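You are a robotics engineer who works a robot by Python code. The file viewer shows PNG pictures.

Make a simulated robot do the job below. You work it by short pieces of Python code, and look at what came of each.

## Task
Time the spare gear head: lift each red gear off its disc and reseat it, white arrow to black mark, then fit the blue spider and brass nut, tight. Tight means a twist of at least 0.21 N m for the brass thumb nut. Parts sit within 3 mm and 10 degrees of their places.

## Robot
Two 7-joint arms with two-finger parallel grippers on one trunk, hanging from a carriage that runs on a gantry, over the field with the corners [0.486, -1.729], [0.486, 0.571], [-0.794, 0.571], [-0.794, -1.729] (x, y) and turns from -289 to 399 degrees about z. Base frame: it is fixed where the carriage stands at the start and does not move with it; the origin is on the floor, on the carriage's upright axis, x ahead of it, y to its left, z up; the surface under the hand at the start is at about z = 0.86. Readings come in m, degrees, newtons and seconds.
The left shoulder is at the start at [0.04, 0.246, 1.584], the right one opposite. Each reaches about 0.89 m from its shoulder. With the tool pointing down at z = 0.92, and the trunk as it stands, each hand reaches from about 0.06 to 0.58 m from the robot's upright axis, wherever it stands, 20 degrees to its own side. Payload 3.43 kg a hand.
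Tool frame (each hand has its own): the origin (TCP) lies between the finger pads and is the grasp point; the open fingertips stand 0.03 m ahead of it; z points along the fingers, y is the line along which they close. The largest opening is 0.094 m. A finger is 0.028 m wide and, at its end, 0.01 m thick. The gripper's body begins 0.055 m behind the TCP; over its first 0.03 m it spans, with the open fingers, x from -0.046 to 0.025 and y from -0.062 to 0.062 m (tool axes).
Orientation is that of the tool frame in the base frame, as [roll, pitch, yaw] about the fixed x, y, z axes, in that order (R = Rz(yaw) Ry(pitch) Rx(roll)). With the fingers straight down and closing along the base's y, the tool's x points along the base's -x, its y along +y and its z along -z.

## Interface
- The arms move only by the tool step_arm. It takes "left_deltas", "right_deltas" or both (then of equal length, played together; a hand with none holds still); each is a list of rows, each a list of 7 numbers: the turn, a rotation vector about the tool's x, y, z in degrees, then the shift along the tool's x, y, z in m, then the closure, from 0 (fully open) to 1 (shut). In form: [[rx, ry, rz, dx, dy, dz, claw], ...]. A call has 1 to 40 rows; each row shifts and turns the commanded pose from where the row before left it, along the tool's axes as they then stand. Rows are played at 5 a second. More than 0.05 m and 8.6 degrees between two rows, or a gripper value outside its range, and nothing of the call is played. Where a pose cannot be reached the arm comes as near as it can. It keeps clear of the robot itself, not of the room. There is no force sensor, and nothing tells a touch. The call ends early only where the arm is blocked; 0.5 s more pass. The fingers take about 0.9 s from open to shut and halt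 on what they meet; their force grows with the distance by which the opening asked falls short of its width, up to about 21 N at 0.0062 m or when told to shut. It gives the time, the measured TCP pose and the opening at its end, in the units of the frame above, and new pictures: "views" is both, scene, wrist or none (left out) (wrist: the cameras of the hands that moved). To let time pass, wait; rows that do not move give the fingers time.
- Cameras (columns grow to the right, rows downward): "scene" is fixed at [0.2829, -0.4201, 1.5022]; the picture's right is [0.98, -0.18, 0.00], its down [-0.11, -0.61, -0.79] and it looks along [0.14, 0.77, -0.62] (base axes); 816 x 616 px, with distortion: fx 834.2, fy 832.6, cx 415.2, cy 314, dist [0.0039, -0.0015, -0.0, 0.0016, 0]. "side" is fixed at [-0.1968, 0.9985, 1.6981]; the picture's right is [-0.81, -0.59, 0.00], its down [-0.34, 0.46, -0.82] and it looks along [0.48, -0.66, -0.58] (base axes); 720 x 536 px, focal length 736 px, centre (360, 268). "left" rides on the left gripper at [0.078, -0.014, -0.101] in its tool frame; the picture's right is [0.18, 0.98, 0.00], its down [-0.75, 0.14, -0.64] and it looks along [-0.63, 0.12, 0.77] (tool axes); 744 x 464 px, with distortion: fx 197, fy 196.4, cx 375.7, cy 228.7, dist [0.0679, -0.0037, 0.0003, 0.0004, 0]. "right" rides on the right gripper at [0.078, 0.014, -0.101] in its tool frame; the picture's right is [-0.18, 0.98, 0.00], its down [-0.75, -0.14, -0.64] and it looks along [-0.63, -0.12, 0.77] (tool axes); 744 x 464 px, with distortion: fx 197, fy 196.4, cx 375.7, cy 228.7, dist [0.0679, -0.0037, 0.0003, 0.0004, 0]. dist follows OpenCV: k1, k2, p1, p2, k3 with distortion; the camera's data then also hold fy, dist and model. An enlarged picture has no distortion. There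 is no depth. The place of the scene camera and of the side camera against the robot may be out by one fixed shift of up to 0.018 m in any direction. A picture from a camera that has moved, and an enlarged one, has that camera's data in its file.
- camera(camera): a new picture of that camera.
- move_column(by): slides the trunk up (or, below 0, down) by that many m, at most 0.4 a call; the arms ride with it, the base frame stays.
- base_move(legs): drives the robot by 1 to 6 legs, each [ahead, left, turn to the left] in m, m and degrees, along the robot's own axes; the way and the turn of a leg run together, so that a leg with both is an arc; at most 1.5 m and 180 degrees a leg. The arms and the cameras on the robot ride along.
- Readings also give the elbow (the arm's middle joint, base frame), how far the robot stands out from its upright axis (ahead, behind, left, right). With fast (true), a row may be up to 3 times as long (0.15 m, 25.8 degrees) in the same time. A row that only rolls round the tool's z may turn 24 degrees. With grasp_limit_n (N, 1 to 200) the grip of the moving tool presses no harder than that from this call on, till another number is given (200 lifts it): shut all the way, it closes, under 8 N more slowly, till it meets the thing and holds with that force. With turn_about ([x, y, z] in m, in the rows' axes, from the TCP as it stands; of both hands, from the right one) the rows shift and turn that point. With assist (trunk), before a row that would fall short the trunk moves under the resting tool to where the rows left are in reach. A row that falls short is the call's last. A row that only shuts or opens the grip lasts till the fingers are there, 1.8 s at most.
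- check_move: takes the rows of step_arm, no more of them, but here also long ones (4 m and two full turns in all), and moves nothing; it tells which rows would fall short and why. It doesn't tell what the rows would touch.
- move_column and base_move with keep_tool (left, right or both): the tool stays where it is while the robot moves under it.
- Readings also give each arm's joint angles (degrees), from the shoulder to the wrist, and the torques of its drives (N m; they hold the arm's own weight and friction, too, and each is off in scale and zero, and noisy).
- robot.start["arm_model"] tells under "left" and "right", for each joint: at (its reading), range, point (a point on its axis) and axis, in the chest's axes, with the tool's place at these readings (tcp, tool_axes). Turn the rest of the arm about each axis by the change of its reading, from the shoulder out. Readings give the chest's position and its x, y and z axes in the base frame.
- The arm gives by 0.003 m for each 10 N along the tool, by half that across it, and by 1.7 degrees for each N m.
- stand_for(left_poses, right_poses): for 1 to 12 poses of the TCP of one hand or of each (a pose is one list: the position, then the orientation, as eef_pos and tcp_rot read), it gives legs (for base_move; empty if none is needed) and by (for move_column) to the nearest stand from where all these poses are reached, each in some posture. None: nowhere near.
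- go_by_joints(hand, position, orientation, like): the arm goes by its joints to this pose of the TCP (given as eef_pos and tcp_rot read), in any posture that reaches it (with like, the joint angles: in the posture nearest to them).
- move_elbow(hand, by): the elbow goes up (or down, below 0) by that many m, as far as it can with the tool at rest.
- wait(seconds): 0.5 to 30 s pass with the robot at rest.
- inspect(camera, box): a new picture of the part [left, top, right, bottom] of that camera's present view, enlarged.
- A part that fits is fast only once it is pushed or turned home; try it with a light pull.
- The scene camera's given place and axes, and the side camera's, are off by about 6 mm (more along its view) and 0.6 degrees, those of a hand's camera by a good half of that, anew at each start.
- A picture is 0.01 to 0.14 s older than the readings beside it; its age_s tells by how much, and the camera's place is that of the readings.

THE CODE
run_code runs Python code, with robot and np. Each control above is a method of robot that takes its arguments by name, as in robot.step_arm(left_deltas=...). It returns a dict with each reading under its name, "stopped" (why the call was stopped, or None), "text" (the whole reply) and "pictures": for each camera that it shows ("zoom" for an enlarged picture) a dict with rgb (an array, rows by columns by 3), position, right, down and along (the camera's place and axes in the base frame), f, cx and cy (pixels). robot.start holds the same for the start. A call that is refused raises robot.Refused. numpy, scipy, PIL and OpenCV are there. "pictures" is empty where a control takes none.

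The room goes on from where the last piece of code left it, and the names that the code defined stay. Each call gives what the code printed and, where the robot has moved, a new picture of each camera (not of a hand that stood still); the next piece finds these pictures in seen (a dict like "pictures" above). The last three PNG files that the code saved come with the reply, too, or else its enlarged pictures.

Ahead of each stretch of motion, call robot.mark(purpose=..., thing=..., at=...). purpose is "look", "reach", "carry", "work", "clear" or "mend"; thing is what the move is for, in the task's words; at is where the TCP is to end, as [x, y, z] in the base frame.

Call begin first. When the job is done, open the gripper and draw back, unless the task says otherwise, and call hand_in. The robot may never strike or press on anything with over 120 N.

Request:
begin()

```text
The code runs in /workdir/runs/start0.
time_s: 0.0
left_eef_pos: [0.3219, 0.4656, 1.2087]
left_tcp_rot: [-180.0, 0.0, -179.9]
left_grip_width: 0.0939
left_joint angles: [0.7, 83.8, -16.6, 115.4, -78.1, -12.4, 115.0]
left_joint torques: [9.9, 13.82, 8.18, 0.88, -0.1, -0.2, 0.06]
left_elbow: [0.0712, 0.5808, 1.5393]
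right_eef_pos: [0.4585, 0.0612, 1.2165]
right_tcp_rot: [180.0, -0.1, -179.9]
right_grip_width: 0.0939
right_joint angles: [25.2, -11.0, -42.4, 86.5, 22.9, -114.0, 21.7]
right_joint torques: [15.27, -9.5, 1.3, 7.86, -0.03, 0.01, 0.01]
right_elbow: [0.2006, -0.1625, 1.2957]
trunk travel left (down, up): [-0.737, 0.044]
robot x, y, heading: [-0.0011, -0.0008, 0.0]
stands out: [0.509, 0.094, 0.654, 0.313]
chest position: [-0.0005, 0.0006, 1.5842]
chest axes: [[1.0, 0.0, 0.0], [0.0, 1.0, 0.0], [0.0, 0.0, 1.0]]
at 0 s; pictures: scene, right, left, side
```

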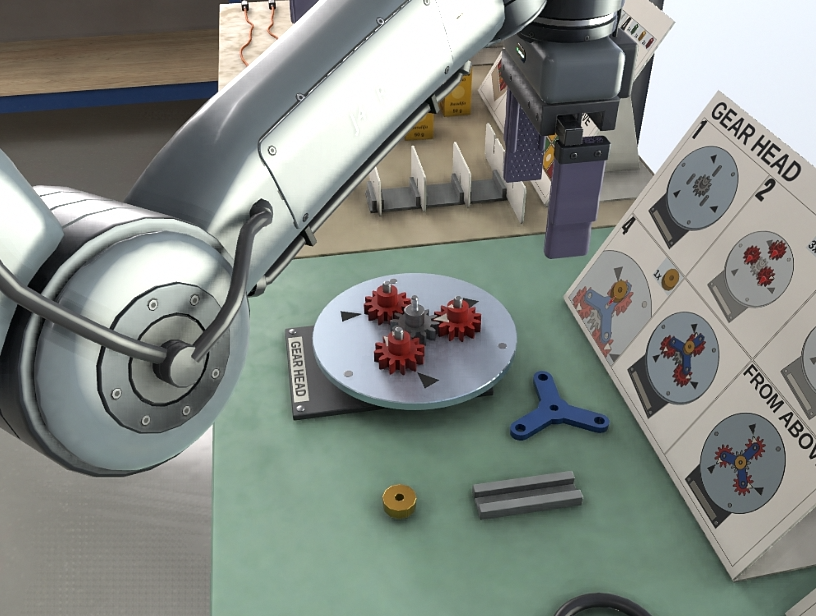

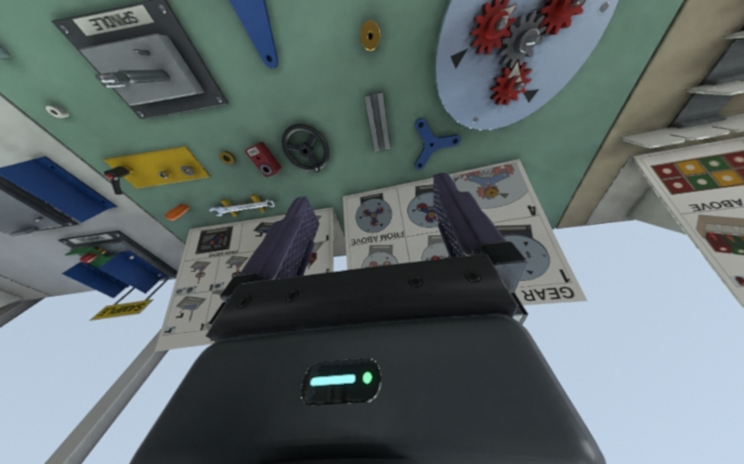

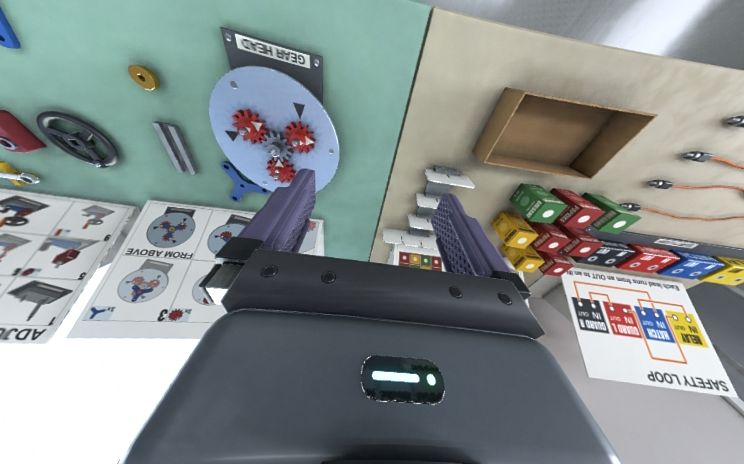

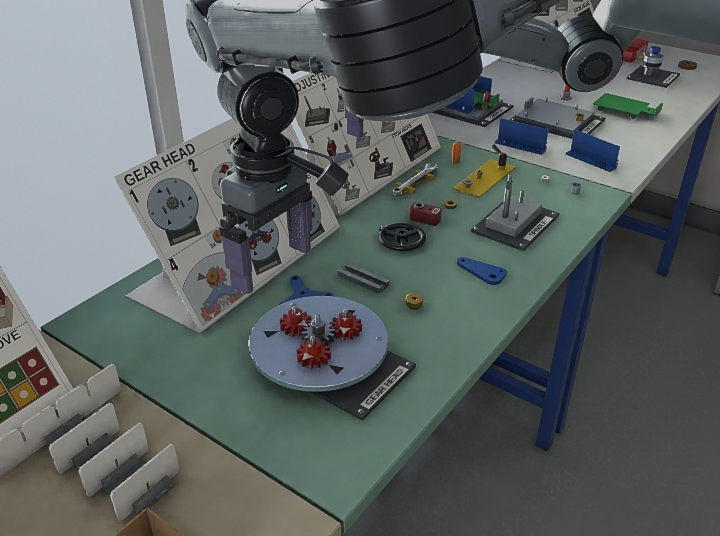

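```python
import json
print(robot.start.keys())
print(json.dumps(robot.start['arm_model'],default=str)[:3000])
from PIL import Image
def save(p,name):
    Image.fromarray(p['rgb']).save(name)
Z={}
r=robot.inspect(camera='scene',box=[330,255,510,395]); Z['s1']=r['pictures']['zoom']; save(Z['s1'],'a.png')
print({k:v for k,v in Z['s1'].items() if k!='rgb'},Z['s1']['rgb'].shape)
r=robot.inspect(camera='scene',box=[560,80,816,600]); save(r['pictures']['zoom'],'b.png')
r=robot.inspect(camera='side',box=[255,285,385,390]); Z['d1']=r['pictures']['zoom']; save(Z['d1'],'c.png')
print(r['text'])
```

```text
dict_keys(['stopped', 'text', 'time_s', 'left_eef_pos', 'left_tcp_rot', 'left_grip_width', 'left_joint angles', 'left_joint torques', 'left_elbow', 'right_eef_pos', 'right_tcp_rot', 'right_grip_width', 'right_joint angles', 'right_joint torques', 'right_elbow', 'trunk travel left (down, up)', 'robot x, y, heading', 'stands out', 'chest position', 'chest axes', 'pictures', 'arm_model'])
{"left": {"at": [0.66, 83.8, -16.65, 115.4, -78.12, -12.42, 115.04], "range": [[-66.0, 170.0], [-23.0, 147.0], [-147.0, 147.0], [2.0, 144.0], [-84.0, 84.0], [-115.0, 115.0], [-172.0, 172.0]], "point": [[0.04, 0.1732, 0.0], [0.04, 0.2462, 0.0], [0.0401, 0.3472, -0.011], [0.0705, 0.582, -0.0451], [0.329, 0.4811, -0.1087], [0.3219, 0.4659, -0.185], [0.322, 0.4659, -0.24]], "axis": [[0.0, -1.0, 0.0], [0.9999, 0.0, 0.0115], [-0.0012, -0.9942, 0.1079], [-0.2755, -0.1034, -0.9557], [-0.4134, -0.8848, 0.2149], [-0.906, 0.4233, -0.0001], [-0.0001, -0.0001, 1.0]], "slides": [false, false, false, false, false, false, false], "tcp": [0.322, 0.4659, -0.375], "tool_axes": [[-1.0, 0.0001, -0.0001], [0.0001, 1.0, 0.0001], [0.0001, 0.0001, -1.0]]}, "right": {"at": [25.15, -11.04, -42.4, 86.46, 22.92, -114.03, 21.66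], "range": [[-66.0, 170.0], [-23.0, 147.0], [-147.0, 147.0], [2.0, 144.0], [-84.0, 84.0], [-115.0, 115.0], [-172.0, 172.0]], "point": [[0.04, -0.1732, 0.0], [0.04, -0.2462, 0.0], [0.0824, -0.2267, -0.0903], [0.2005, -0.1606, -0.2875], [0.393, 0.0344, -0.2099], [0.4593, 0.0608, -0.1781], [0.4593, 0.0608, -0.2331]], "axis": [[0.0, -1.0, 0.0], [-0.9052, 0.0, -0.425], [0.4172, 0.1915, -0.8884], [0.6705, -0.7248, 0.1586], [0.3785, 0.1503, -0.9133], [0.3691, -0.9294, 0.0], [0.0001, 0.0, -1.0]], "slides": [false, false, false, false, false, false, false], "tcp": [0.4593, 0.0608, -0.3681], "tool_axes": [[-1.0, 0.0, -0.0001], [0.0, 1.0, 0.0], [0.0001, 0.0, -1.0]]}}
{'position': array([ 0.2829, -0.4201,  1.5022]), 'right': array([ 0.9831, -0.183 ,  0.    ]), 'down': array([-0.1129, -0.6065, -0.787 ]), 'along': array([ 0.144 ,  0.7737, -0.6169]), 'f': 3639.2, 'cx': 387.3, 'cy': 257.8, 'age_s': 0.053} (612, 816, 3)
5.10 times; it has an f, cx and cy of its own
at 0 s; pictures: a.png, b.png, c.png
```

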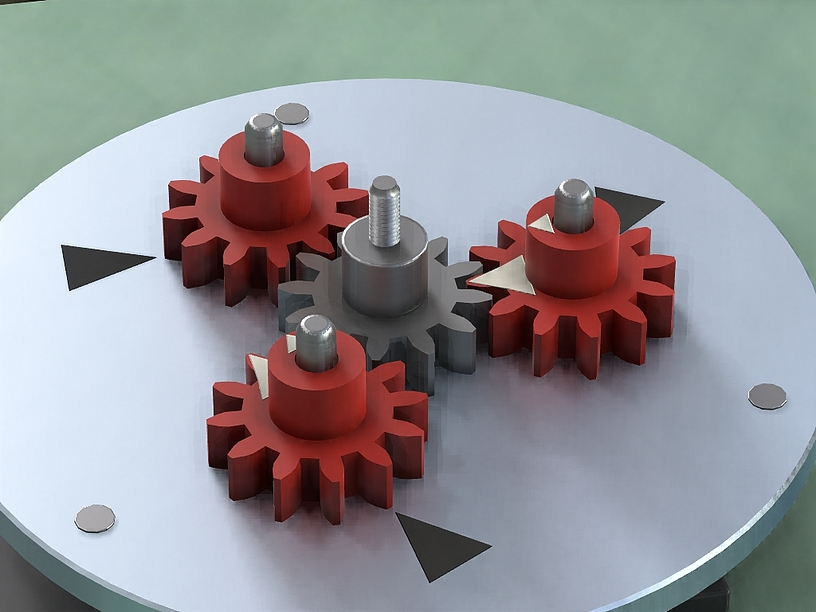

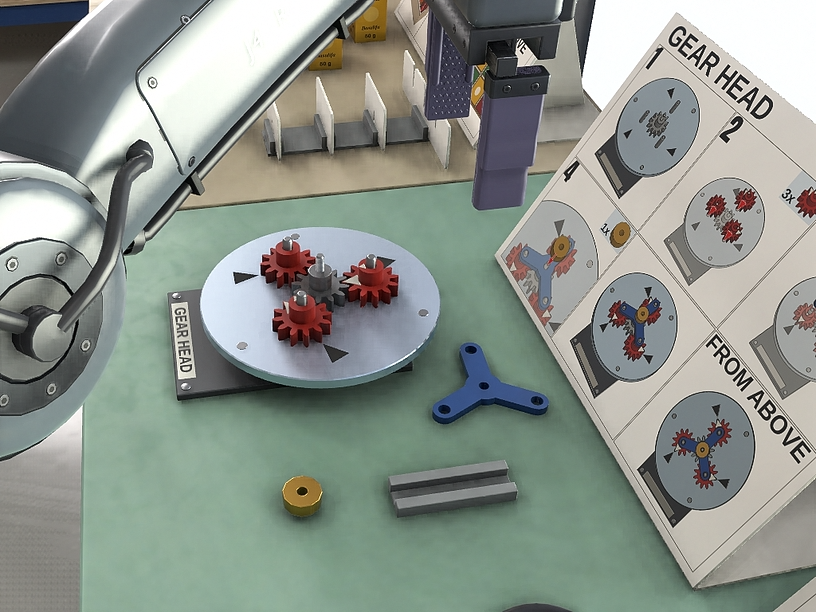

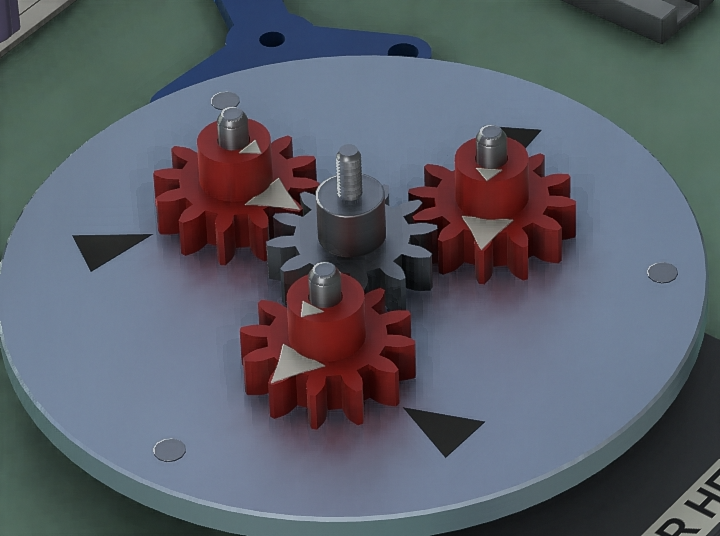

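```python
r=robot.inspect(camera='scene',box=[680,380,816,530]); save(r['pictures']['zoom'],'a.png')
r=robot.inspect(camera='scene',box=[620,200,816,400]); save(r['pictures']['zoom'],'b.png')
r=robot.inspect(camera='scene',box=[560,230,730,410]); save(r['pictures']['zoom'],'c.png')
```

```text
at 0 s; pictures: a.png, b.png, c.png
```

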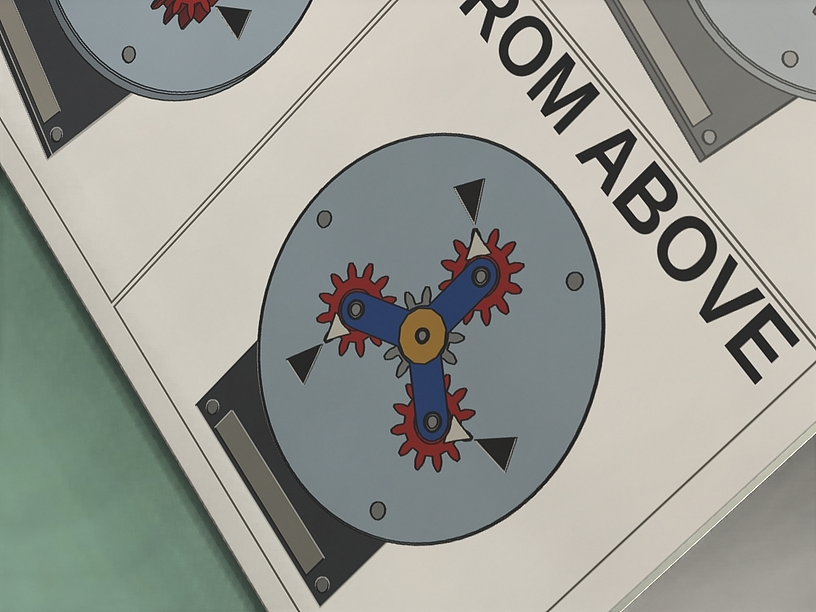

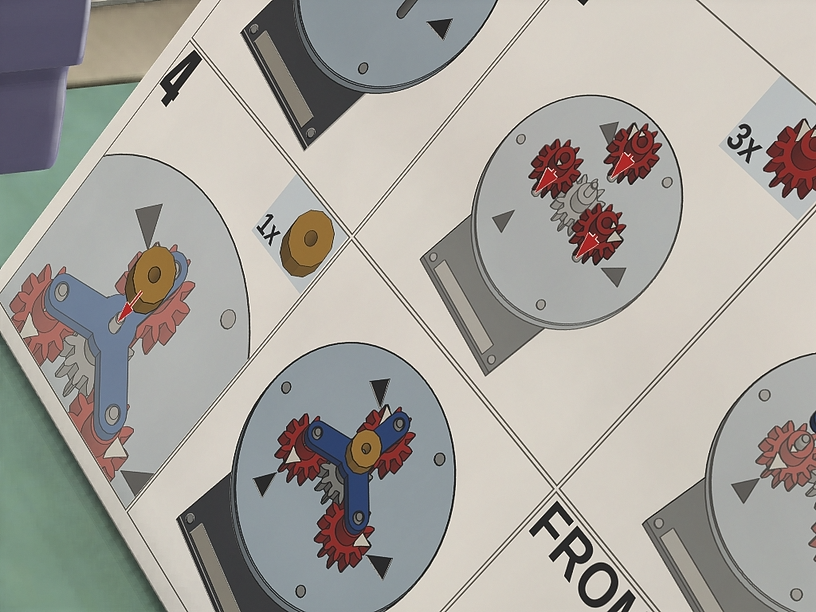

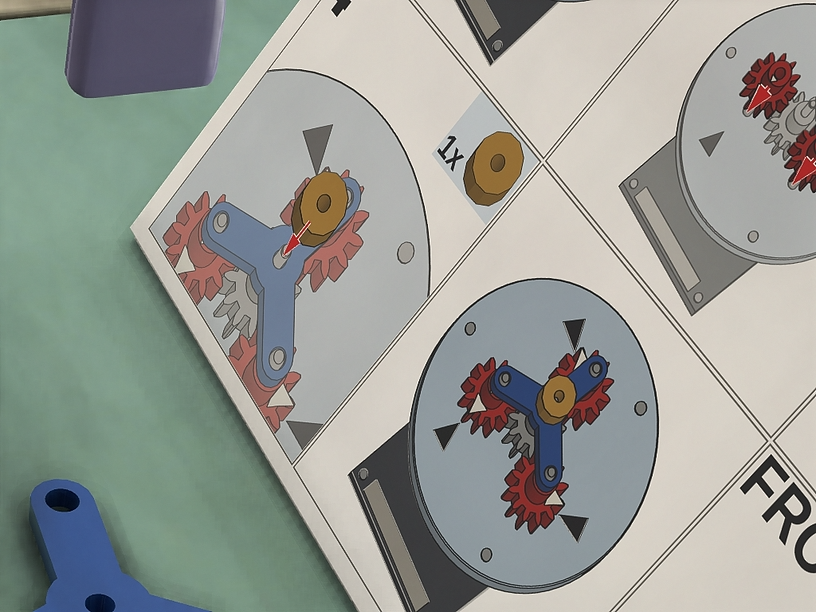

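```python
r=robot.inspect(camera='scene',box=[490,355,630,460]); Z['sp']=r['pictures']['zoom']; save(r['pictures']['zoom'],'a.png')
r=robot.inspect(camera='scene',box=[332,450,468,552]); Z['nut']=r['pictures']['zoom'];save(r['pictures']['zoom'],'b.png')
r=robot.inspect(camera='left',box=[200,60,350,200]); Z['l1']=r['pictures']['zoom'];save(r['pictures']['zoom'],'c.png')
```

```text
at 0 s; pictures: a.png, b.png, c.png
```

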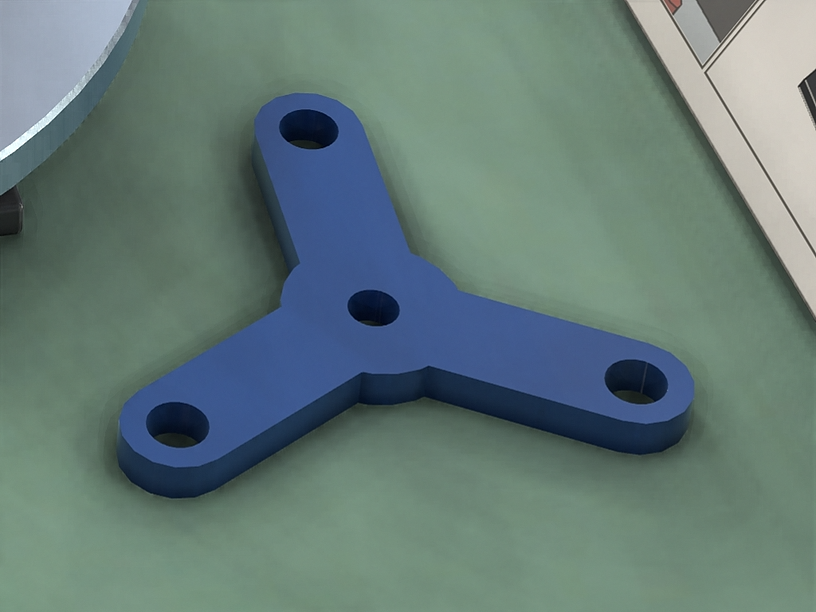

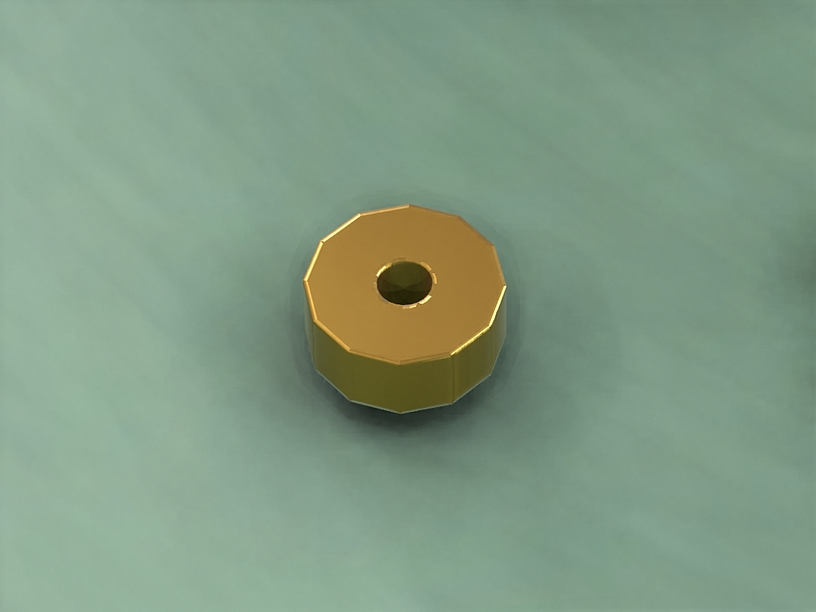

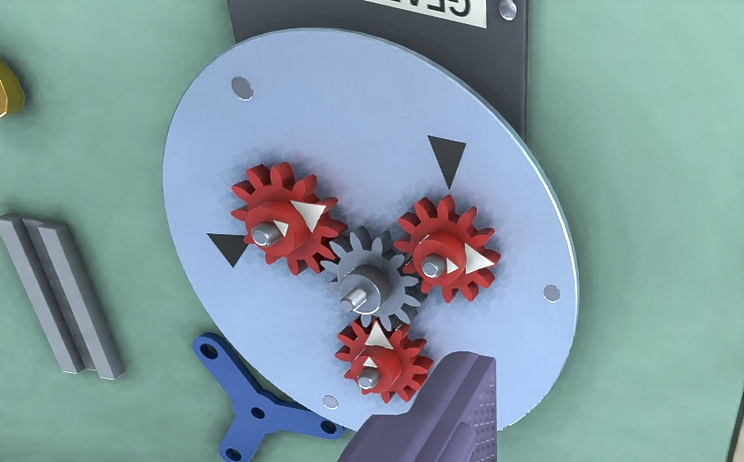

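```python
r=robot.inspect(camera='right',box=[440,0,600,115]); Z['r1']=r['pictures']['zoom'];save(r['pictures']['zoom'],'a.png')
r=robot.inspect(camera='right',box=[340,10,480,180]); Z['r2']=r['pictures']['zoom'];save(r['pictures']['zoom'],'b.png')
r=robot.inspect(camera='left',box=[220,100,330,185]); Z['l2']=r['pictures']['zoom'];save(r['pictures']['zoom'],'c.png')
for k in Z: print(k,{a:v for a,v in Z[k].items() if a!='rgb'},Z[k]['rgb'].shape)
for k,p in robot.start['pictures'].items(): print(k,{a:v for a,v in p.items() if a!='rgb'})
```

```text
s1 {'position': array([ 0.2829, -0.4201,  1.5022]), 'right': array([ 0.9831, -0.183 ,  0.    ]), 'down': array([-0.1129, -0.6065, -0.787 ]), 'along': array([ 0.144 ,  0.7737, -0.6169]), 'f': 3639.2, 'cx': 387.3, 'cy': 257.8, 'age_s': 0.053} (612, 816, 3)
d1 {'position': array([-0.1968,  0.9985,  1.6981]), 'right': array([-0.806 , -0.5919,  0.    ]), 'down': array([-0.3407,  0.4639, -0.8177]), 'along': array([ 0.484 , -0.6591, -0.5756]), 'f': 3758.8, 'cx': 564.2, 'cy': -86.8, 'age_s': 0.072} (536, 720, 3)
sp {'position': array([ 0.2829, -0.4201,  1.5022]), 'right': array([ 0.9831, -0.183 ,  0.    ]), 'down': array([-0.1129, -0.6065, -0.787 ]), 'along': array([ 0.144 ,  0.7737, -0.6169]), 'f': 4854.2, 'cx': -433.5, 'cy': -238.8, 'age_s': 0.053} (612, 816, 3)
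nut {'position': array([ 0.2829, -0.4201,  1.5022]), 'right': array([ 0.9831, -0.183 ,  0.    ]), 'down': array([-0.1129, -0.6065, -0.787 ]), 'along': array([ 0.144 ,  0.7737, -0.6169]), 'f': 4994.7, 'cx': 499.5, 'cy': -815.9, 'age_s': 0.053} (612, 816, 3)
l1 {'position': array([0.2451, 0.4507, 1.3086]), 'right': array([-1.831e-01,  9.831e-01,  3.000e-04]), 'down': array([0.7549, 0.1405, 0.6405]), 'along': array([ 0.6296,  0.1175, -0.7679]), 'f': 676.3, 'cx': 702.2, 'cy': 556.1, 'age_s': 0.04} (462, 744, 3)
r1 {'position': array([0.3812, 0.0759, 1.3164]), 'right': array([1.834e-01, 9.830e-01, 8.000e-04]), 'down': array([ 0.7539, -0.1412,  0.6417]), 'along': array([ 0.631 , -0.1171, -0.767 ]), 'f': 844.7, 'cx': -197.8, 'cy': 911.7, 'age_s': 0.038} (462, 744, 3)
r2 {'position': array([0.3812, 0.0759, 1.3164]), 'right': array([1.834e-01, 9.830e-01, 8.000e-04]), 'down': array([ 0.7539, -0.1412,  0.6417]), 'along': array([ 0.631 , -0.1171, -0.767 ]), 'f': 578.8, 'cx': 274.2, 'cy': 602.2, 'age_s': 0.038} (462, 744, 3)
l2 {'position': array([0.2451, 0.4507, 1.3086]), 'right': array([-1.831e-01,  9.831e-01,  3.000e-04]), 'down': array([0.7549, 0.1405, 0.6405]), 'along': array([ 0.6296,  0.1175, -0.7679]), 'f': 1092.7, 'cx': 910.3, 'cy': 695.6, 'age_s': 0.04} (462, 744, 3)
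scene {'position': array([ 0.2829, -0.4201,  1.5022]), 'right': array([ 0.9831, -0.183 ,  0.    ]), 'down': array([-0.1129, -0.6065, -0.787 ]), 'along': array([ 0.144 ,  0.7737, -0.6169]), 'f': 834.2, 'cx': 415.2, 'cy': 314.0, 'fy': 832.6, 'dist': array([ 0.0039, -0.0015, -0.    ,  0.0016,  0.    ]), 'model': 'radial', 'age_s': 0.053}
right {'position': array([0.3812, 0.0759, 1.3164]), 'right': array([1.834e-01, 9.830e-01, 8.000e-04]), 'down': array([ 0.7539, -0.1412,  0.6417]), 'along': array([ 0.631 , -0.1171, -0.767 ]), 'f': 197.0, 'cx': 375.7, 'cy': 228.7, 'fy': 196.4, 'dist': array([ 0.0679, -0.0037,  0.0003,  0.0004,  0.    ]), 'model': 'radial', 'age_s': 0.038}
left {'position': array([0.2451, 0.4507, 1.3086]), 'right': array([-1.831e-01,  9.831e-01,  3.000e-04]), 'down': array([0.7549, 0.1405, 0.6405]), 'along': array([ 0.6296,  0.1175, -0.7679]), 'f': 197.0, 'cx': 375.7, 'cy': 228.7, 'fy': 196.4, 'dist': array([ 0.0679, -0.0037,  0.0003,  0.0004,  0.    ]), 'model': 'radial', 'age_s': 0.04}
side {'position': array([-0.1968,  0.9985,  1.6981]), 'right': array([-0.806 , -0.5919,  0.    ]), 'down': array([-0.3407,  0.4639, -0.8177]), 'along': array([ 0.484 , -0.6591, -0.5756]), 'f': 736.3, 'cx': 360.0, 'cy': 268.0, 'age_s': 0.072}
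at 0 s; pictures: a.png, b.png, c.png
```

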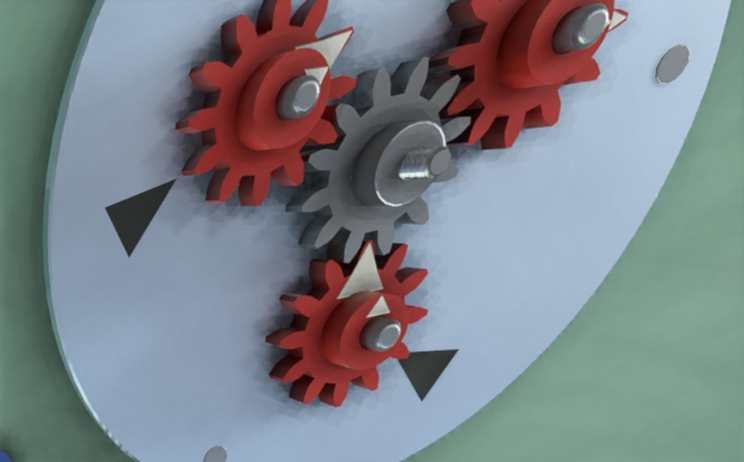

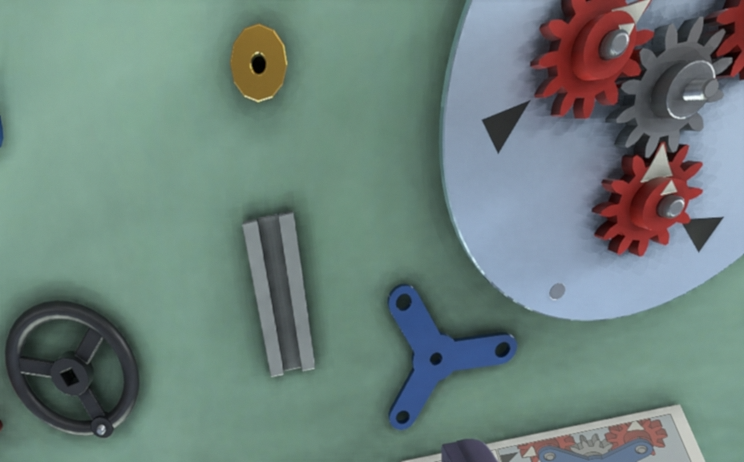

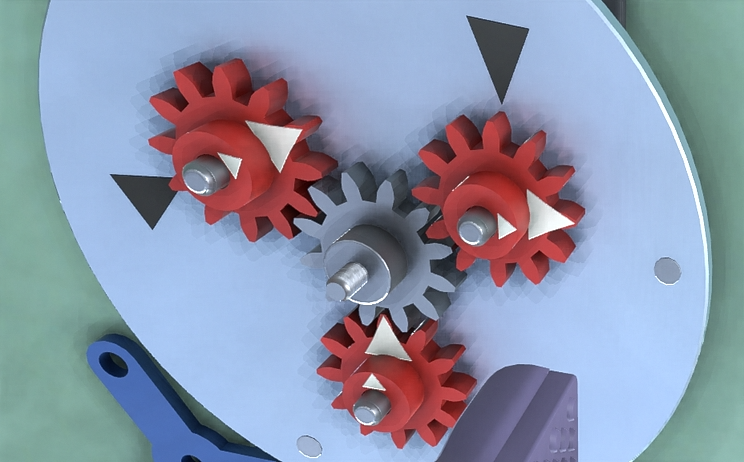

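```python
from scipy.optimize import least_squares
from scipy.spatial.transform import Rotation as Rot
np.set_printoptions(precision=4,suppress=True,linewidth=150)
obs={
's1':dict(PA=(264,119),PB=(574,186),PC=(315,321),ST=(384,182),S1=(292,113),S2=(767,396),S3=(95,518),TA=(156,258),TA1=(61,245),TA2=(70,291),TB1=(664,202),TB2=(595,187),TC=(396,513),TC2=(491,546),TC1=(430,583),
  WB=(467,283),WB1=(523,255),WB2=(534,294),WC=(247,353),wB=(529,227)),
'd1':dict(PB=(233,114),PC=(490,131),PA=(324,269),ST=(348,151),S2=(225,100),S3=(662,272),S1=(169,449),TB=(153,235),TB1=(72,236),TB2=(91,271),TA=(403,406),TA2=(484,422),TA1=(445,457),TC1=(541,130),
  WB=(302,210),WB1=(247,203),WB2=(278,179),WC=(483,250),WA=(271,383),wB=(259,153)),
'l2':dict(PC=(199,181),PA=(472,233),PB=(367,414),ST=(336,291),S1=(667,271),S2=(309,446),TA=(502,104),TA2=(467,16),TA1=(529,29),TC1=(110,174),TC2=(152,230),WB=(383,314),WB1=(411,360),WB2=(366,352),WC=(302,130),WA=(574,223),wB=(373,373)),
'l1':dict(S3=(242,88),H1=(209,351),H0=(258,412),H3=(233,454),H2=(328,427)),
'r1':dict(PC=(305,96),PA=(593,22),PB=(387,335),ST=(440,161),S1=(672,64),S2=(215,455),TC=(176,179),TC1=(105,208),TC2=(129,257),TB2=(458,349),TB1=(421,401),WB=(369,241),WC=(353,28),WB2=(337,298),WB1=(383,290),WA=(628,15),wB=(383,295)),
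'r2':dict(H0=(436,358),H1=(404,301),H2=(503,349),H3=(402,417),N=(258,63)),
'sp':dict(H0=(373,307),H1=(177,424),H2=(308,129),H3=(636,381)),
'nut':dict(N=(405,283)),
}
camof={'s1':'scene','sp':'scene','nut':'scene','d1':'side','l1':'left','l2':'left','r1':'right','r2':'right'}
def Rc(p):
    M=np.array([p['right'],p['down'],p['along']],float)
    u,s,vt=np.linalg.svd(M); return u@vt
def proj(p,X,d=np.zeros(6)):
    R=Rot.from_rotvec(d[3:]).as_matrix()@Rc(p)
    q=(np.atleast_2d(X)-p['position']-Rc(p).T@d[:3])@R.T
    return np.squeeze(np.stack([p['f']*q[:,0]/q[:,2]+p['cx'],p['f']*q[:,1]/q[:,2]+p['cy']],1))
def ray(p,uv,d=np.zeros(6)):
    R=Rot.from_rotvec(d[3:]).as_matrix()@Rc(p)
    v=R.T@np.array([(uv[0]-p['cx'])/p['f'],(uv[1]-p['cy'])/p['f'],1.])
    return p['position']+Rc(p).T@d[:3],v/np.linalg.norm(v)
def onz(p,uv,z,d=np.zeros(6)):
    o,v=ray(p,uv,d); return o+v*(z-o[2])/v[2]
names=sorted({n for o in obs.values() for n in o})
cams=['scene','side','left','right']
sig={'scene':[.01]*3+[.01]*3,'side':[.01]*3+[.01]*3,'left':[.003]*3+[.005]*3,'right':[.003]*3+[.005]*3}
def unpack(x):
    return {c:x[6*i:6*i+6] for i,c in enumerate(cams)},{n:x[24+3*i:27+3*i] for i,n in enumerate(names)}
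def res(x):
    D,P=unpack(x); r=[]
    for k,o in obs.items():
        for n,uv in o.items(): r+=list((proj(Z[k],P[n],D[camof[k]])-uv)/1.0)
    for c in cams: r+=list(D[c]/sig[c])
    return np.array(r)
x0=np.r_[np.zeros(24),np.tile([.39,.28,.92],len(names))]
s=least_squares(res,x0,loss='soft_l1',x_scale=0.01)
D,P=unpack(s.x)
for c in cams: print(c,D[c][:3]*1000,np.degrees(D[c][3:]))
for n in names: print(n,P[n], [ (k,np.round(proj(Z[k],P[n],D[camof[k]])-o[n],1).tolist()) for k,o in obs.items() if n in o])
```

```text
scene [ 0.6036 14.7265 -6.8583] [0.0493 0.3202 0.0221]
side [ 0.9348  2.5012 -0.7374] [ 0.0584 -0.0517  0.1323]
left [-1.4909  0.6026 -0.443 ] [ 0.182  -0.052   0.0441]
right [ 2.6383 -0.5965 -0.0934] [-0.0734  0.2299 -0.0567]
H0 [0.5404 0.1725 0.8607] [('l1', [-0.1, 0.6]), ('r2', [0.2, -0.0]), ('sp', [-0.1, 0.1])]
H1 [0.4966 0.1503 0.8607] [('l1', [0.0, -0.1]), ('r2', [-0.0, 0.4]), ('sp', [-0.1, 0.0])]
H2 [0.543  0.2214 0.8608] [('l1', [0.2, -0.3]), ('r2', [-0.4, -0.0]), ('sp', [0.1, -0.1])]
H3 [0.5815 0.1454 0.8608] [('l1', [-0.3, 0.3]), ('r2', [0.7, -0.6]), ('sp', [0.1, 0.1])]
N [0.3557 0.0734 0.8714] [('r2', [-0.0, 0.7]), ('nut', [-0.2, -0.0])]
PA [0.3845 0.3287 0.9366] [('s1', [-0.9, 0.6]), ('d1', [-0.2, 0.2]), ('l2', [-0.9, -0.2]), ('r1', [1.8, 3.2])]
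PB [0.458  0.286  0.9361] [('s1', [-0.3, 1.3]), ('d1', [-0.7, 0.1]), ('l2', [-1.5, 0.5]), ('r1', [1.7, 0.0])]
PC [0.3844 0.2439 0.9365] [('s1', [0.8, 0.6]), ('d1', [0.1, 0.9]), ('l2', [-1.7, 0.7]), ('r1', [2.6, -0.6])]
S1 [0.4005 0.3863 0.8957] [('s1', [-0.4, 0.0]), ('d1', [0.2, 0.0]), ('l2', [0.1, 0.1]), ('r1', [0.1, 0.5])]
S2 [0.4999 0.2434 0.8954] [('s1', [-0.1, -0.0]), ('d1', [0.6, 0.3]), ('l2', [0.0, -0.2]), ('r1', [0.3, 2.0])]
S3 [0.3264 0.2282 0.8958] [('s1', [-0.3, 0.1]), ('d1', [0.1, -0.1]), ('l1', [0.1, 0.6])]
ST [0.4089 0.2861 0.9444] [('s1', [-0.0, -0.1]), ('d1', [0.4, -0.6]), ('l2', [0.9, -0.3]), ('r1', [-0.1, 0.2])]
TA [0.3546 0.3284 0.8953] [('s1', [0.2, -0.4]), ('d1', [0.3, 1.0]), ('l2', [-0.6, 0.2])]
TA1 [0.3302 0.3385 0.8954] [('s1', [0.1, -0.1]), ('d1', [0.2, 0.1]), ('l2', [-0.0, 0.1])]
TA2 [0.3303 0.3187 0.8951] [('s1', [-0.2, 0.0]), ('d1', [0.1, 0.1]), ('l2', [-0.1, 0.3])]
TB [ 1.5803 -0.8222 -0.4273] [('d1', [-0.0, 0.0])]
TB1 [0.4939 0.3282 0.8948] [('s1', [0.5, 0.1]), ('d1', [0.1, -0.0]), ('r1', [0.2, -0.5])]
TB2 [0.4767 0.3379 0.8951] [('s1', [0.0, -0.0]), ('d1', [-0.0, -0.0]), ('r1', [-0.1, -0.1])]
TC [0.3994 0.2177 0.8948] [('s1', [0.1, 0.0]), ('r1', [0.0, -0.2])]
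TC1 [0.4029 0.1915 0.8951] [('s1', [0.1, -0.2]), ('d1', [0.1, -0.1]), ('l2', [0.4, 0.1]), ('r1', [-0.7, -0.4])]
TC2 [0.4199 0.2014 0.8953] [('s1', [0.6, -0.4]), ('l2', [0.2, -0.9]), ('r1', [-0.3, -0.2])]
WA [0.3842 0.3561 0.9099] [('d1', [0.1, -0.7]), ('l2', [1.2, -0.4]), ('r1', [-0.2, 0.1])]
WB [0.4305 0.2858 0.9091] [('s1', [-0.1, -0.1]), ('d1', [-1.0, -0.3]), ('l2', [0.0, -0.2]), ('r1', [-0.7, -0.5])]
WB1 [0.447  0.2942 0.9094] [('s1', [-0.3, -0.1]), ('d1', [-1.3, -0.1]), ('l2', [-0.1, 0.5]), ('r1', [-1.2, -1.3])]
WB2 [0.4467 0.2779 0.9092] [('s1', [0.7, 0.2]), ('d1', [0.3, -0.4]), ('l2', [0.5, -0.2]), ('r1', [0.2, -0.6])]
WC [0.3703 0.2672 0.9098] [('s1', [0.1, -0.1]), ('d1', [-1.2, -0.5]), ('l2', [0.2, -1.8]), ('r1', [-0.4, -0.1])]
wB [0.4466 0.2863 0.9252] [('s1', [-0.1, -1.5]), ('d1', [1.1, 0.5]), ('l2', [0.5, 0.1]), ('r1', [-1.4, 0.5])]
at 0 s; pictures: none, as the robot has not moved
```

```python
r=robot.inspect(camera='side',box=[354,255,474,345]); Z['dn']=r['pictures']['zoom'];save(r['pictures']['zoom'],'a.png')
r=robot.inspect(camera='left',box=[115,55,175,100]); Z['ln']=r['pictures']['zoom'];save(r['pictures']['zoom'],'b.png')
r=robot.inspect(camera='left',box=[200,150,540,320]); Z['lf']=r['pictures']['zoom'];save(r['pictures']['zoom'],'c.png')
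for k in ['dn','ln','lf']: print(k,{a:v for a,v in Z[k].items() if a in('f','cx','cy')})
sc=robot.start['pictures']['scene']
for uv in [(565,299),(735,580)]: print(onz(sc,uv,0.853,D['scene']))
print(robot.stand_for(left_poses=[[0.3845,0.3287,0.94,180,0,180],[0.458,0.286,0.94,180,0,180],[0.52,0.16,0.884,180,0,180],[0.3557,0.0734,0.89,180,0,180]])['text'])
```

```text
dn {'f': 4385.2, 'cx': 38.4, 'cy': 77.4}
ln {'f': 2126.9, 'cx': 2634.3, 'cy': 1720.9}
lf {'f': 450.4, 'cx': 383.8, 'cy': 216.9}
[0.6178 0.3658 0.853 ]
[ 0.6349 -0.0564  0.853 ]
legs: [[0.15, 0.0, 0.0]]
by: -0.1
at 0 s; pictures: scene, side, a.png, b.png, c.png
```

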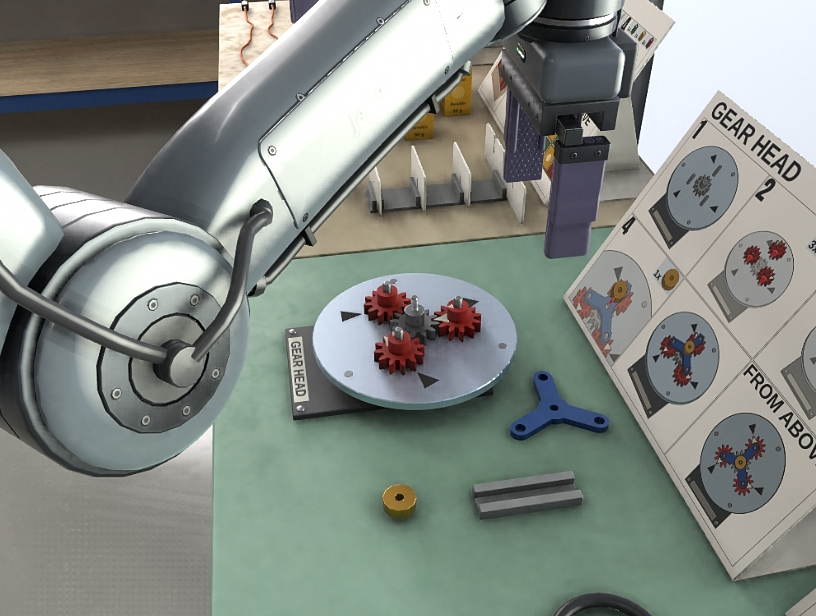

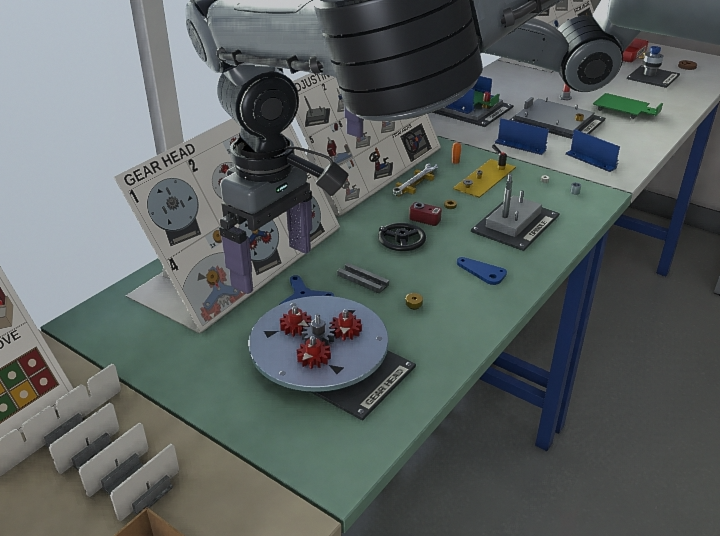

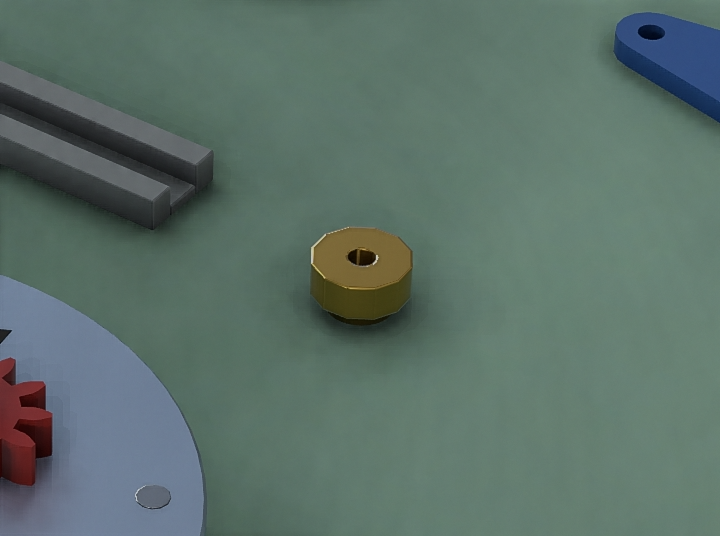

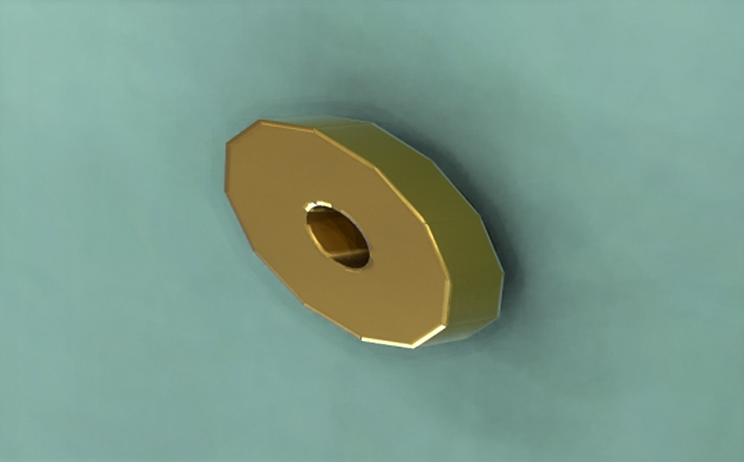

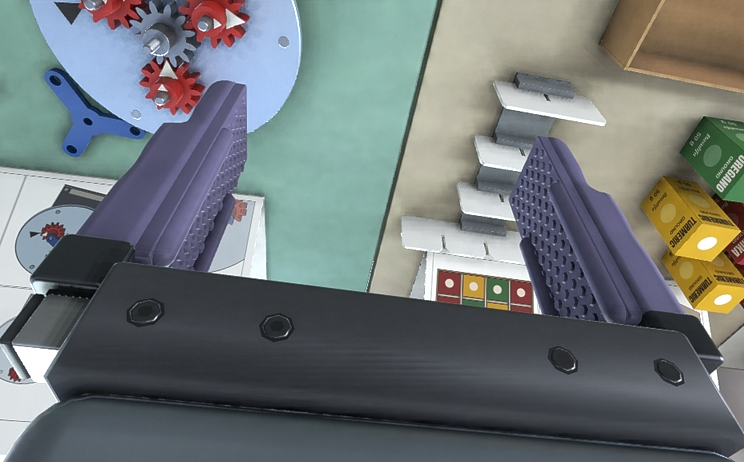

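```python
R0=np.diag([-1.,1.,-1.])
def Rpsi(psi): return Rot.from_euler('z',psi,degrees=True).as_matrix()@R0
def mk(p0,psi0,pts):
    # pts: list of (pos,psi,claw) one per row
    rows=[];p=np.array(p0,float);ps=psi0
    for q,qs,c in pts:
        d=Rpsi(ps).T@(np.array(q)-p)
        rows.append([0,0,float(-(qs-ps)),float(d[0]),float(d[1]),float(d[2]),float(c)])
        p=np.array(q,float);ps=qs
    return rows
cur=dict(p=np.array([0.322,0.4659,1.209]),psi=0.0,c=0.0)
tests={
'A':[([.3845,.3287,1.0],-60,0.5),([.3845,.3287,.942],-60,.5),([.3845,.3287,.942],30,.5)],
'B':[([.458,.286,1.0],30,0.5),([.458,.286,.942],30,.5),([.458,.286,.942],-90,.5)],
'C':[([.3844,.2439,1.0],0,0.5),([.3844,.2439,.942],0,.5),([.3844,.2439,.942],-180,.5)],
'sp':[([.42,.26,1.0],0,0.5),([.515,.16,.95],27,.5),([.515,.16,.884],27,.5)],
'nut':[([.40,.26,1.0],0,0.5),([.3557,.0734,.95],0,.5),([.3557,.0734,.888],0,.5)],
}
for k,t in tests.items():
    r=robot.check_move(left_deltas=mk(cur['p'],0,t)); print(k,r['text'],{a:b for a,b in r.items() if a not in('text','pictures')},'\n')
```

```text
A every row is in reach {'stopped': None, 'every row is in reach': ''} 

B every row is in reach {'stopped': None, 'every row is in reach': ''} 

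C every row is in reach {'stopped': None, 'every row is in reach': ''} 

sp every row is in reach {'stopped': None, 'every row is in reach': ''} 

nut every row is in reach {'stopped': None, 'every row is in reach': ''}
at 0 s; pictures: scene, side
```

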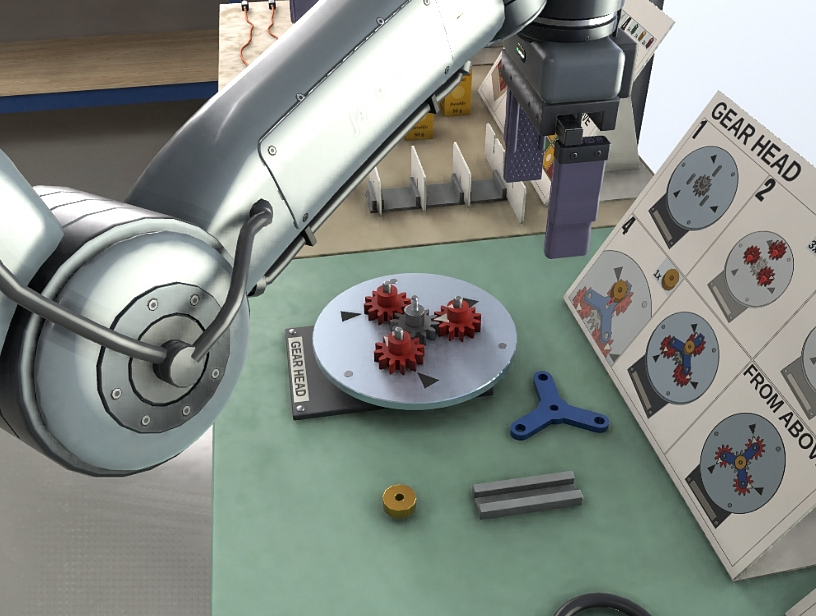

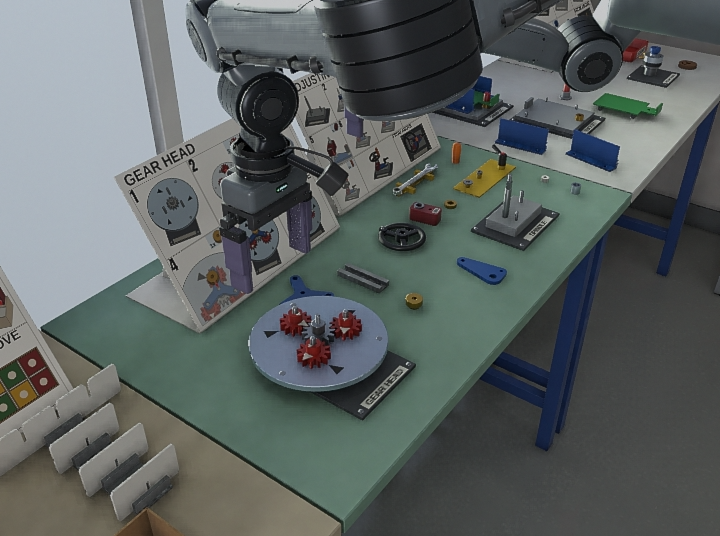

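```python
for tgt in [60,75,90,105,120,135,-200,-220,-240,-260,-280]:
    t=[([.3845,.3287,1.0],0,0.5),([.409,.286,.96],0,.5),([.409,.286,.96],tgt/2,.5),([.409,.286,.96],tgt,.5)]
    r=robot.check_move(left_deltas=mk(cur['p'],0,t)); print(tgt,r['text'][:300])
```

```text
60 every row is in reach
75 every row is in reach
90 every row is in reach
105 every row is in reach
120 every row is in reach
135 every row is in reach
-200 every row is in reach
-220 every row is in reach
-240 every row is in reach
-260 every row is in reach
-280 every row is in reach
at 0 s; pictures: scene, side
```

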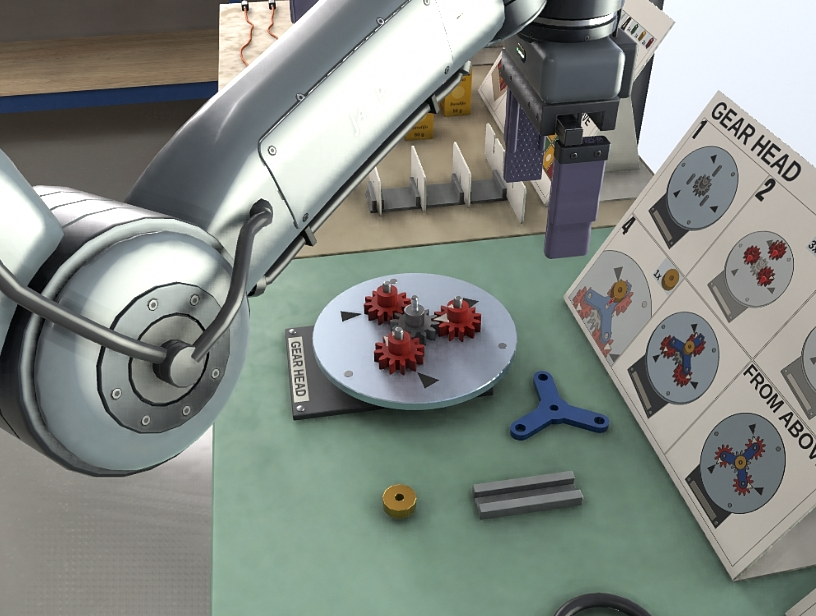

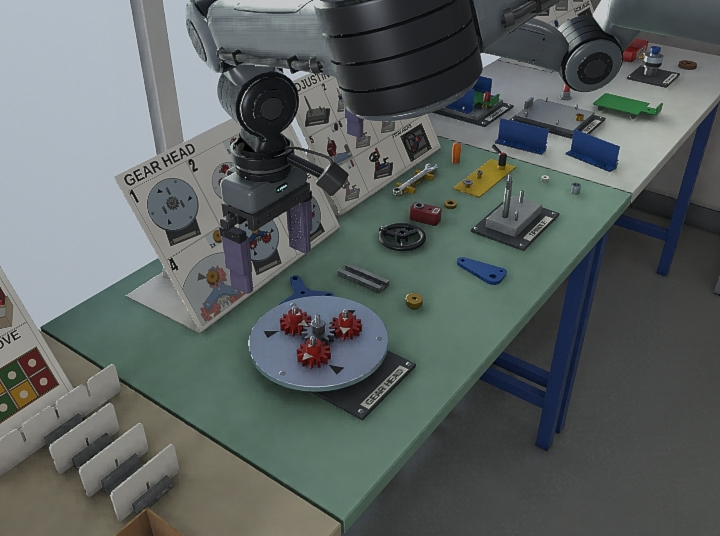

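```python
LOG=[]
def seg(p0,ps0,c0,p1,ps1,c1,n=None,vmax=0.04,wmax=8.0,ease=True):
    p0=np.array(p0,float);p1=np.array(p1,float)
    k=1.5 if ease else 1.0
    if n is None: n=int(np.ceil(max(k*np.linalg.norm(p1-p0)/vmax,k*abs(ps1-ps0)/wmax,1)))
    out=[]
    for i in range(1,n+1):
        t=i/n; s=t*t*(3-2*t) if ease else t
        out.append((p0+(p1-p0)*s,ps0+(ps1-ps0)*s,c0+(c1-c0)*t))
    return out
def play(pts,views='none',**kw):
    global last
    for i in range(0,len(pts),40):
        ch=pts[i:i+40]
        r=robot.step_arm(left_deltas=mk(cur['p'],cur['psi'],ch),views=views,**kw)
        cur.update(p=np.array(ch[-1][0],float),psi=ch[-1][1],c=ch[-1][2]); last=r
        LOG.append((dict(cur),{k:v for k,v in r.items() if k not in('pictures','text')}))
        rot=np.array(r['left_tcp_rot'])
        print('t',r['time_s'],'stop',r['stopped'],'cmd',cur['p'],round(cur['psi'],1),'err mm',np.round((np.array(r['left_eef_pos'])-cur['p'])*1000,1),'rot',rot,'dpsi',round((rot[2]-180-cur['psi']+180)%360-180,1),'w',r['left_grip_width'])
        print('   q',r['left_joint angles'],'tau',r['left_joint torques'],'chest',r['chest position'])
        if r['stopped']: print(r['text']); raise RuntimeError('stopped')
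    return r
def to(p=None,psi=None,c=None,**kw):
    return seg(cur['p'],cur['psi'],cur['c'],cur['p'] if p is None else p,cur['psi'] if psi is None else psi,cur['c'] if c is None else c,**kw)
def clw(w): return 1-w/0.094
tgt=[0.3845,0.3287,0.985]
robot.mark(purpose='reach',thing='red gear',at=[0.3845,0.3287,0.942])
r=play(to(tgt,-45,clw(0.040),vmax=0.045))
print(r['text'])
def zoom(cam,box,key,fn=None):
    r=robot.inspect(camera=cam,box=[int(b) for b in box]); Z[key]=r['pictures']['zoom']
    Z[key]['tcp']=np.array(last['left_eef_pos']);Z[key]['rot']=np.array(last['left_tcp_rot']);Z[key]['cmd']=dict(cur)
    camof[key]=cam
    if fn: save(Z[key],fn)
    return Z[key]
zoom('left',[290,80,490,240],'hA','a.png')
zoom('scene',[320,220,490,390],'sA','b.png')
zoom('side',[250,270,390,390],'dA','c.png');
```

```text
t 2.6 stop None cmd [0.3845 0.3287 0.985 ] -45.0 err mm [-0.4  0.  -0.7] rot [179.7  -0.3 134.9] dpsi -0.1 w 0.0399
   q [23.9, 46.6, -53.4, 82.3, -62.7, -36.0, 57.2] tau [14.39, 7.48, 6.45, 4.1, -0.05, -0.16, 0.09] chest [-0.0005, 0.0007, 1.5844]
time_s: 2.6
left_eef_pos: [0.3841, 0.3287, 0.9843]
left_tcp_rot: [179.7, -0.3, 134.9]
left_grip_width: 0.0399
left_joint angles: [23.9, 46.6, -53.4, 82.3, -62.7, -36.0, 57.2]
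left_joint torques: [14.39, 7.48, 6.45, 4.1, -0.05, -0.16, 0.09]
left_elbow: [0.1602, 0.4747, 1.3604]
right_eef_pos: [0.4585, 0.0613, 1.2165]
right_tcp_rot: [180.0, -0.1, -179.9]
right_grip_width: 0.0939
right_joint angles: [25.1, -11.0, -42.4, 86.4, 22.9, -114.0, 21.7]
right_joint torques: [15.08, -10.15, 1.44, 7.64, 0.06, 0.07, -0.07]
right_elbow: [0.2009, -0.159, 1.2965]
left joints allow a turn about the tool's z of: [270.0, -290.0]
trunk travel left (down, up): [-0.737, 0.044]
robot x, y, heading: [-0.0011, -0.0008, 0.0]
stands out: [0.509, 0.094, 0.556, 0.313]
chest position: [-0.0005, 0.0007, 1.5844]
chest axes: [[1.0, 0.0, -0.0001], [0.0, 1.0, 0.0001], [0.0001, -0.0001, 1.0]]
at 3 s; pictures: scene, left, side, a.png, b.png, c.png
```

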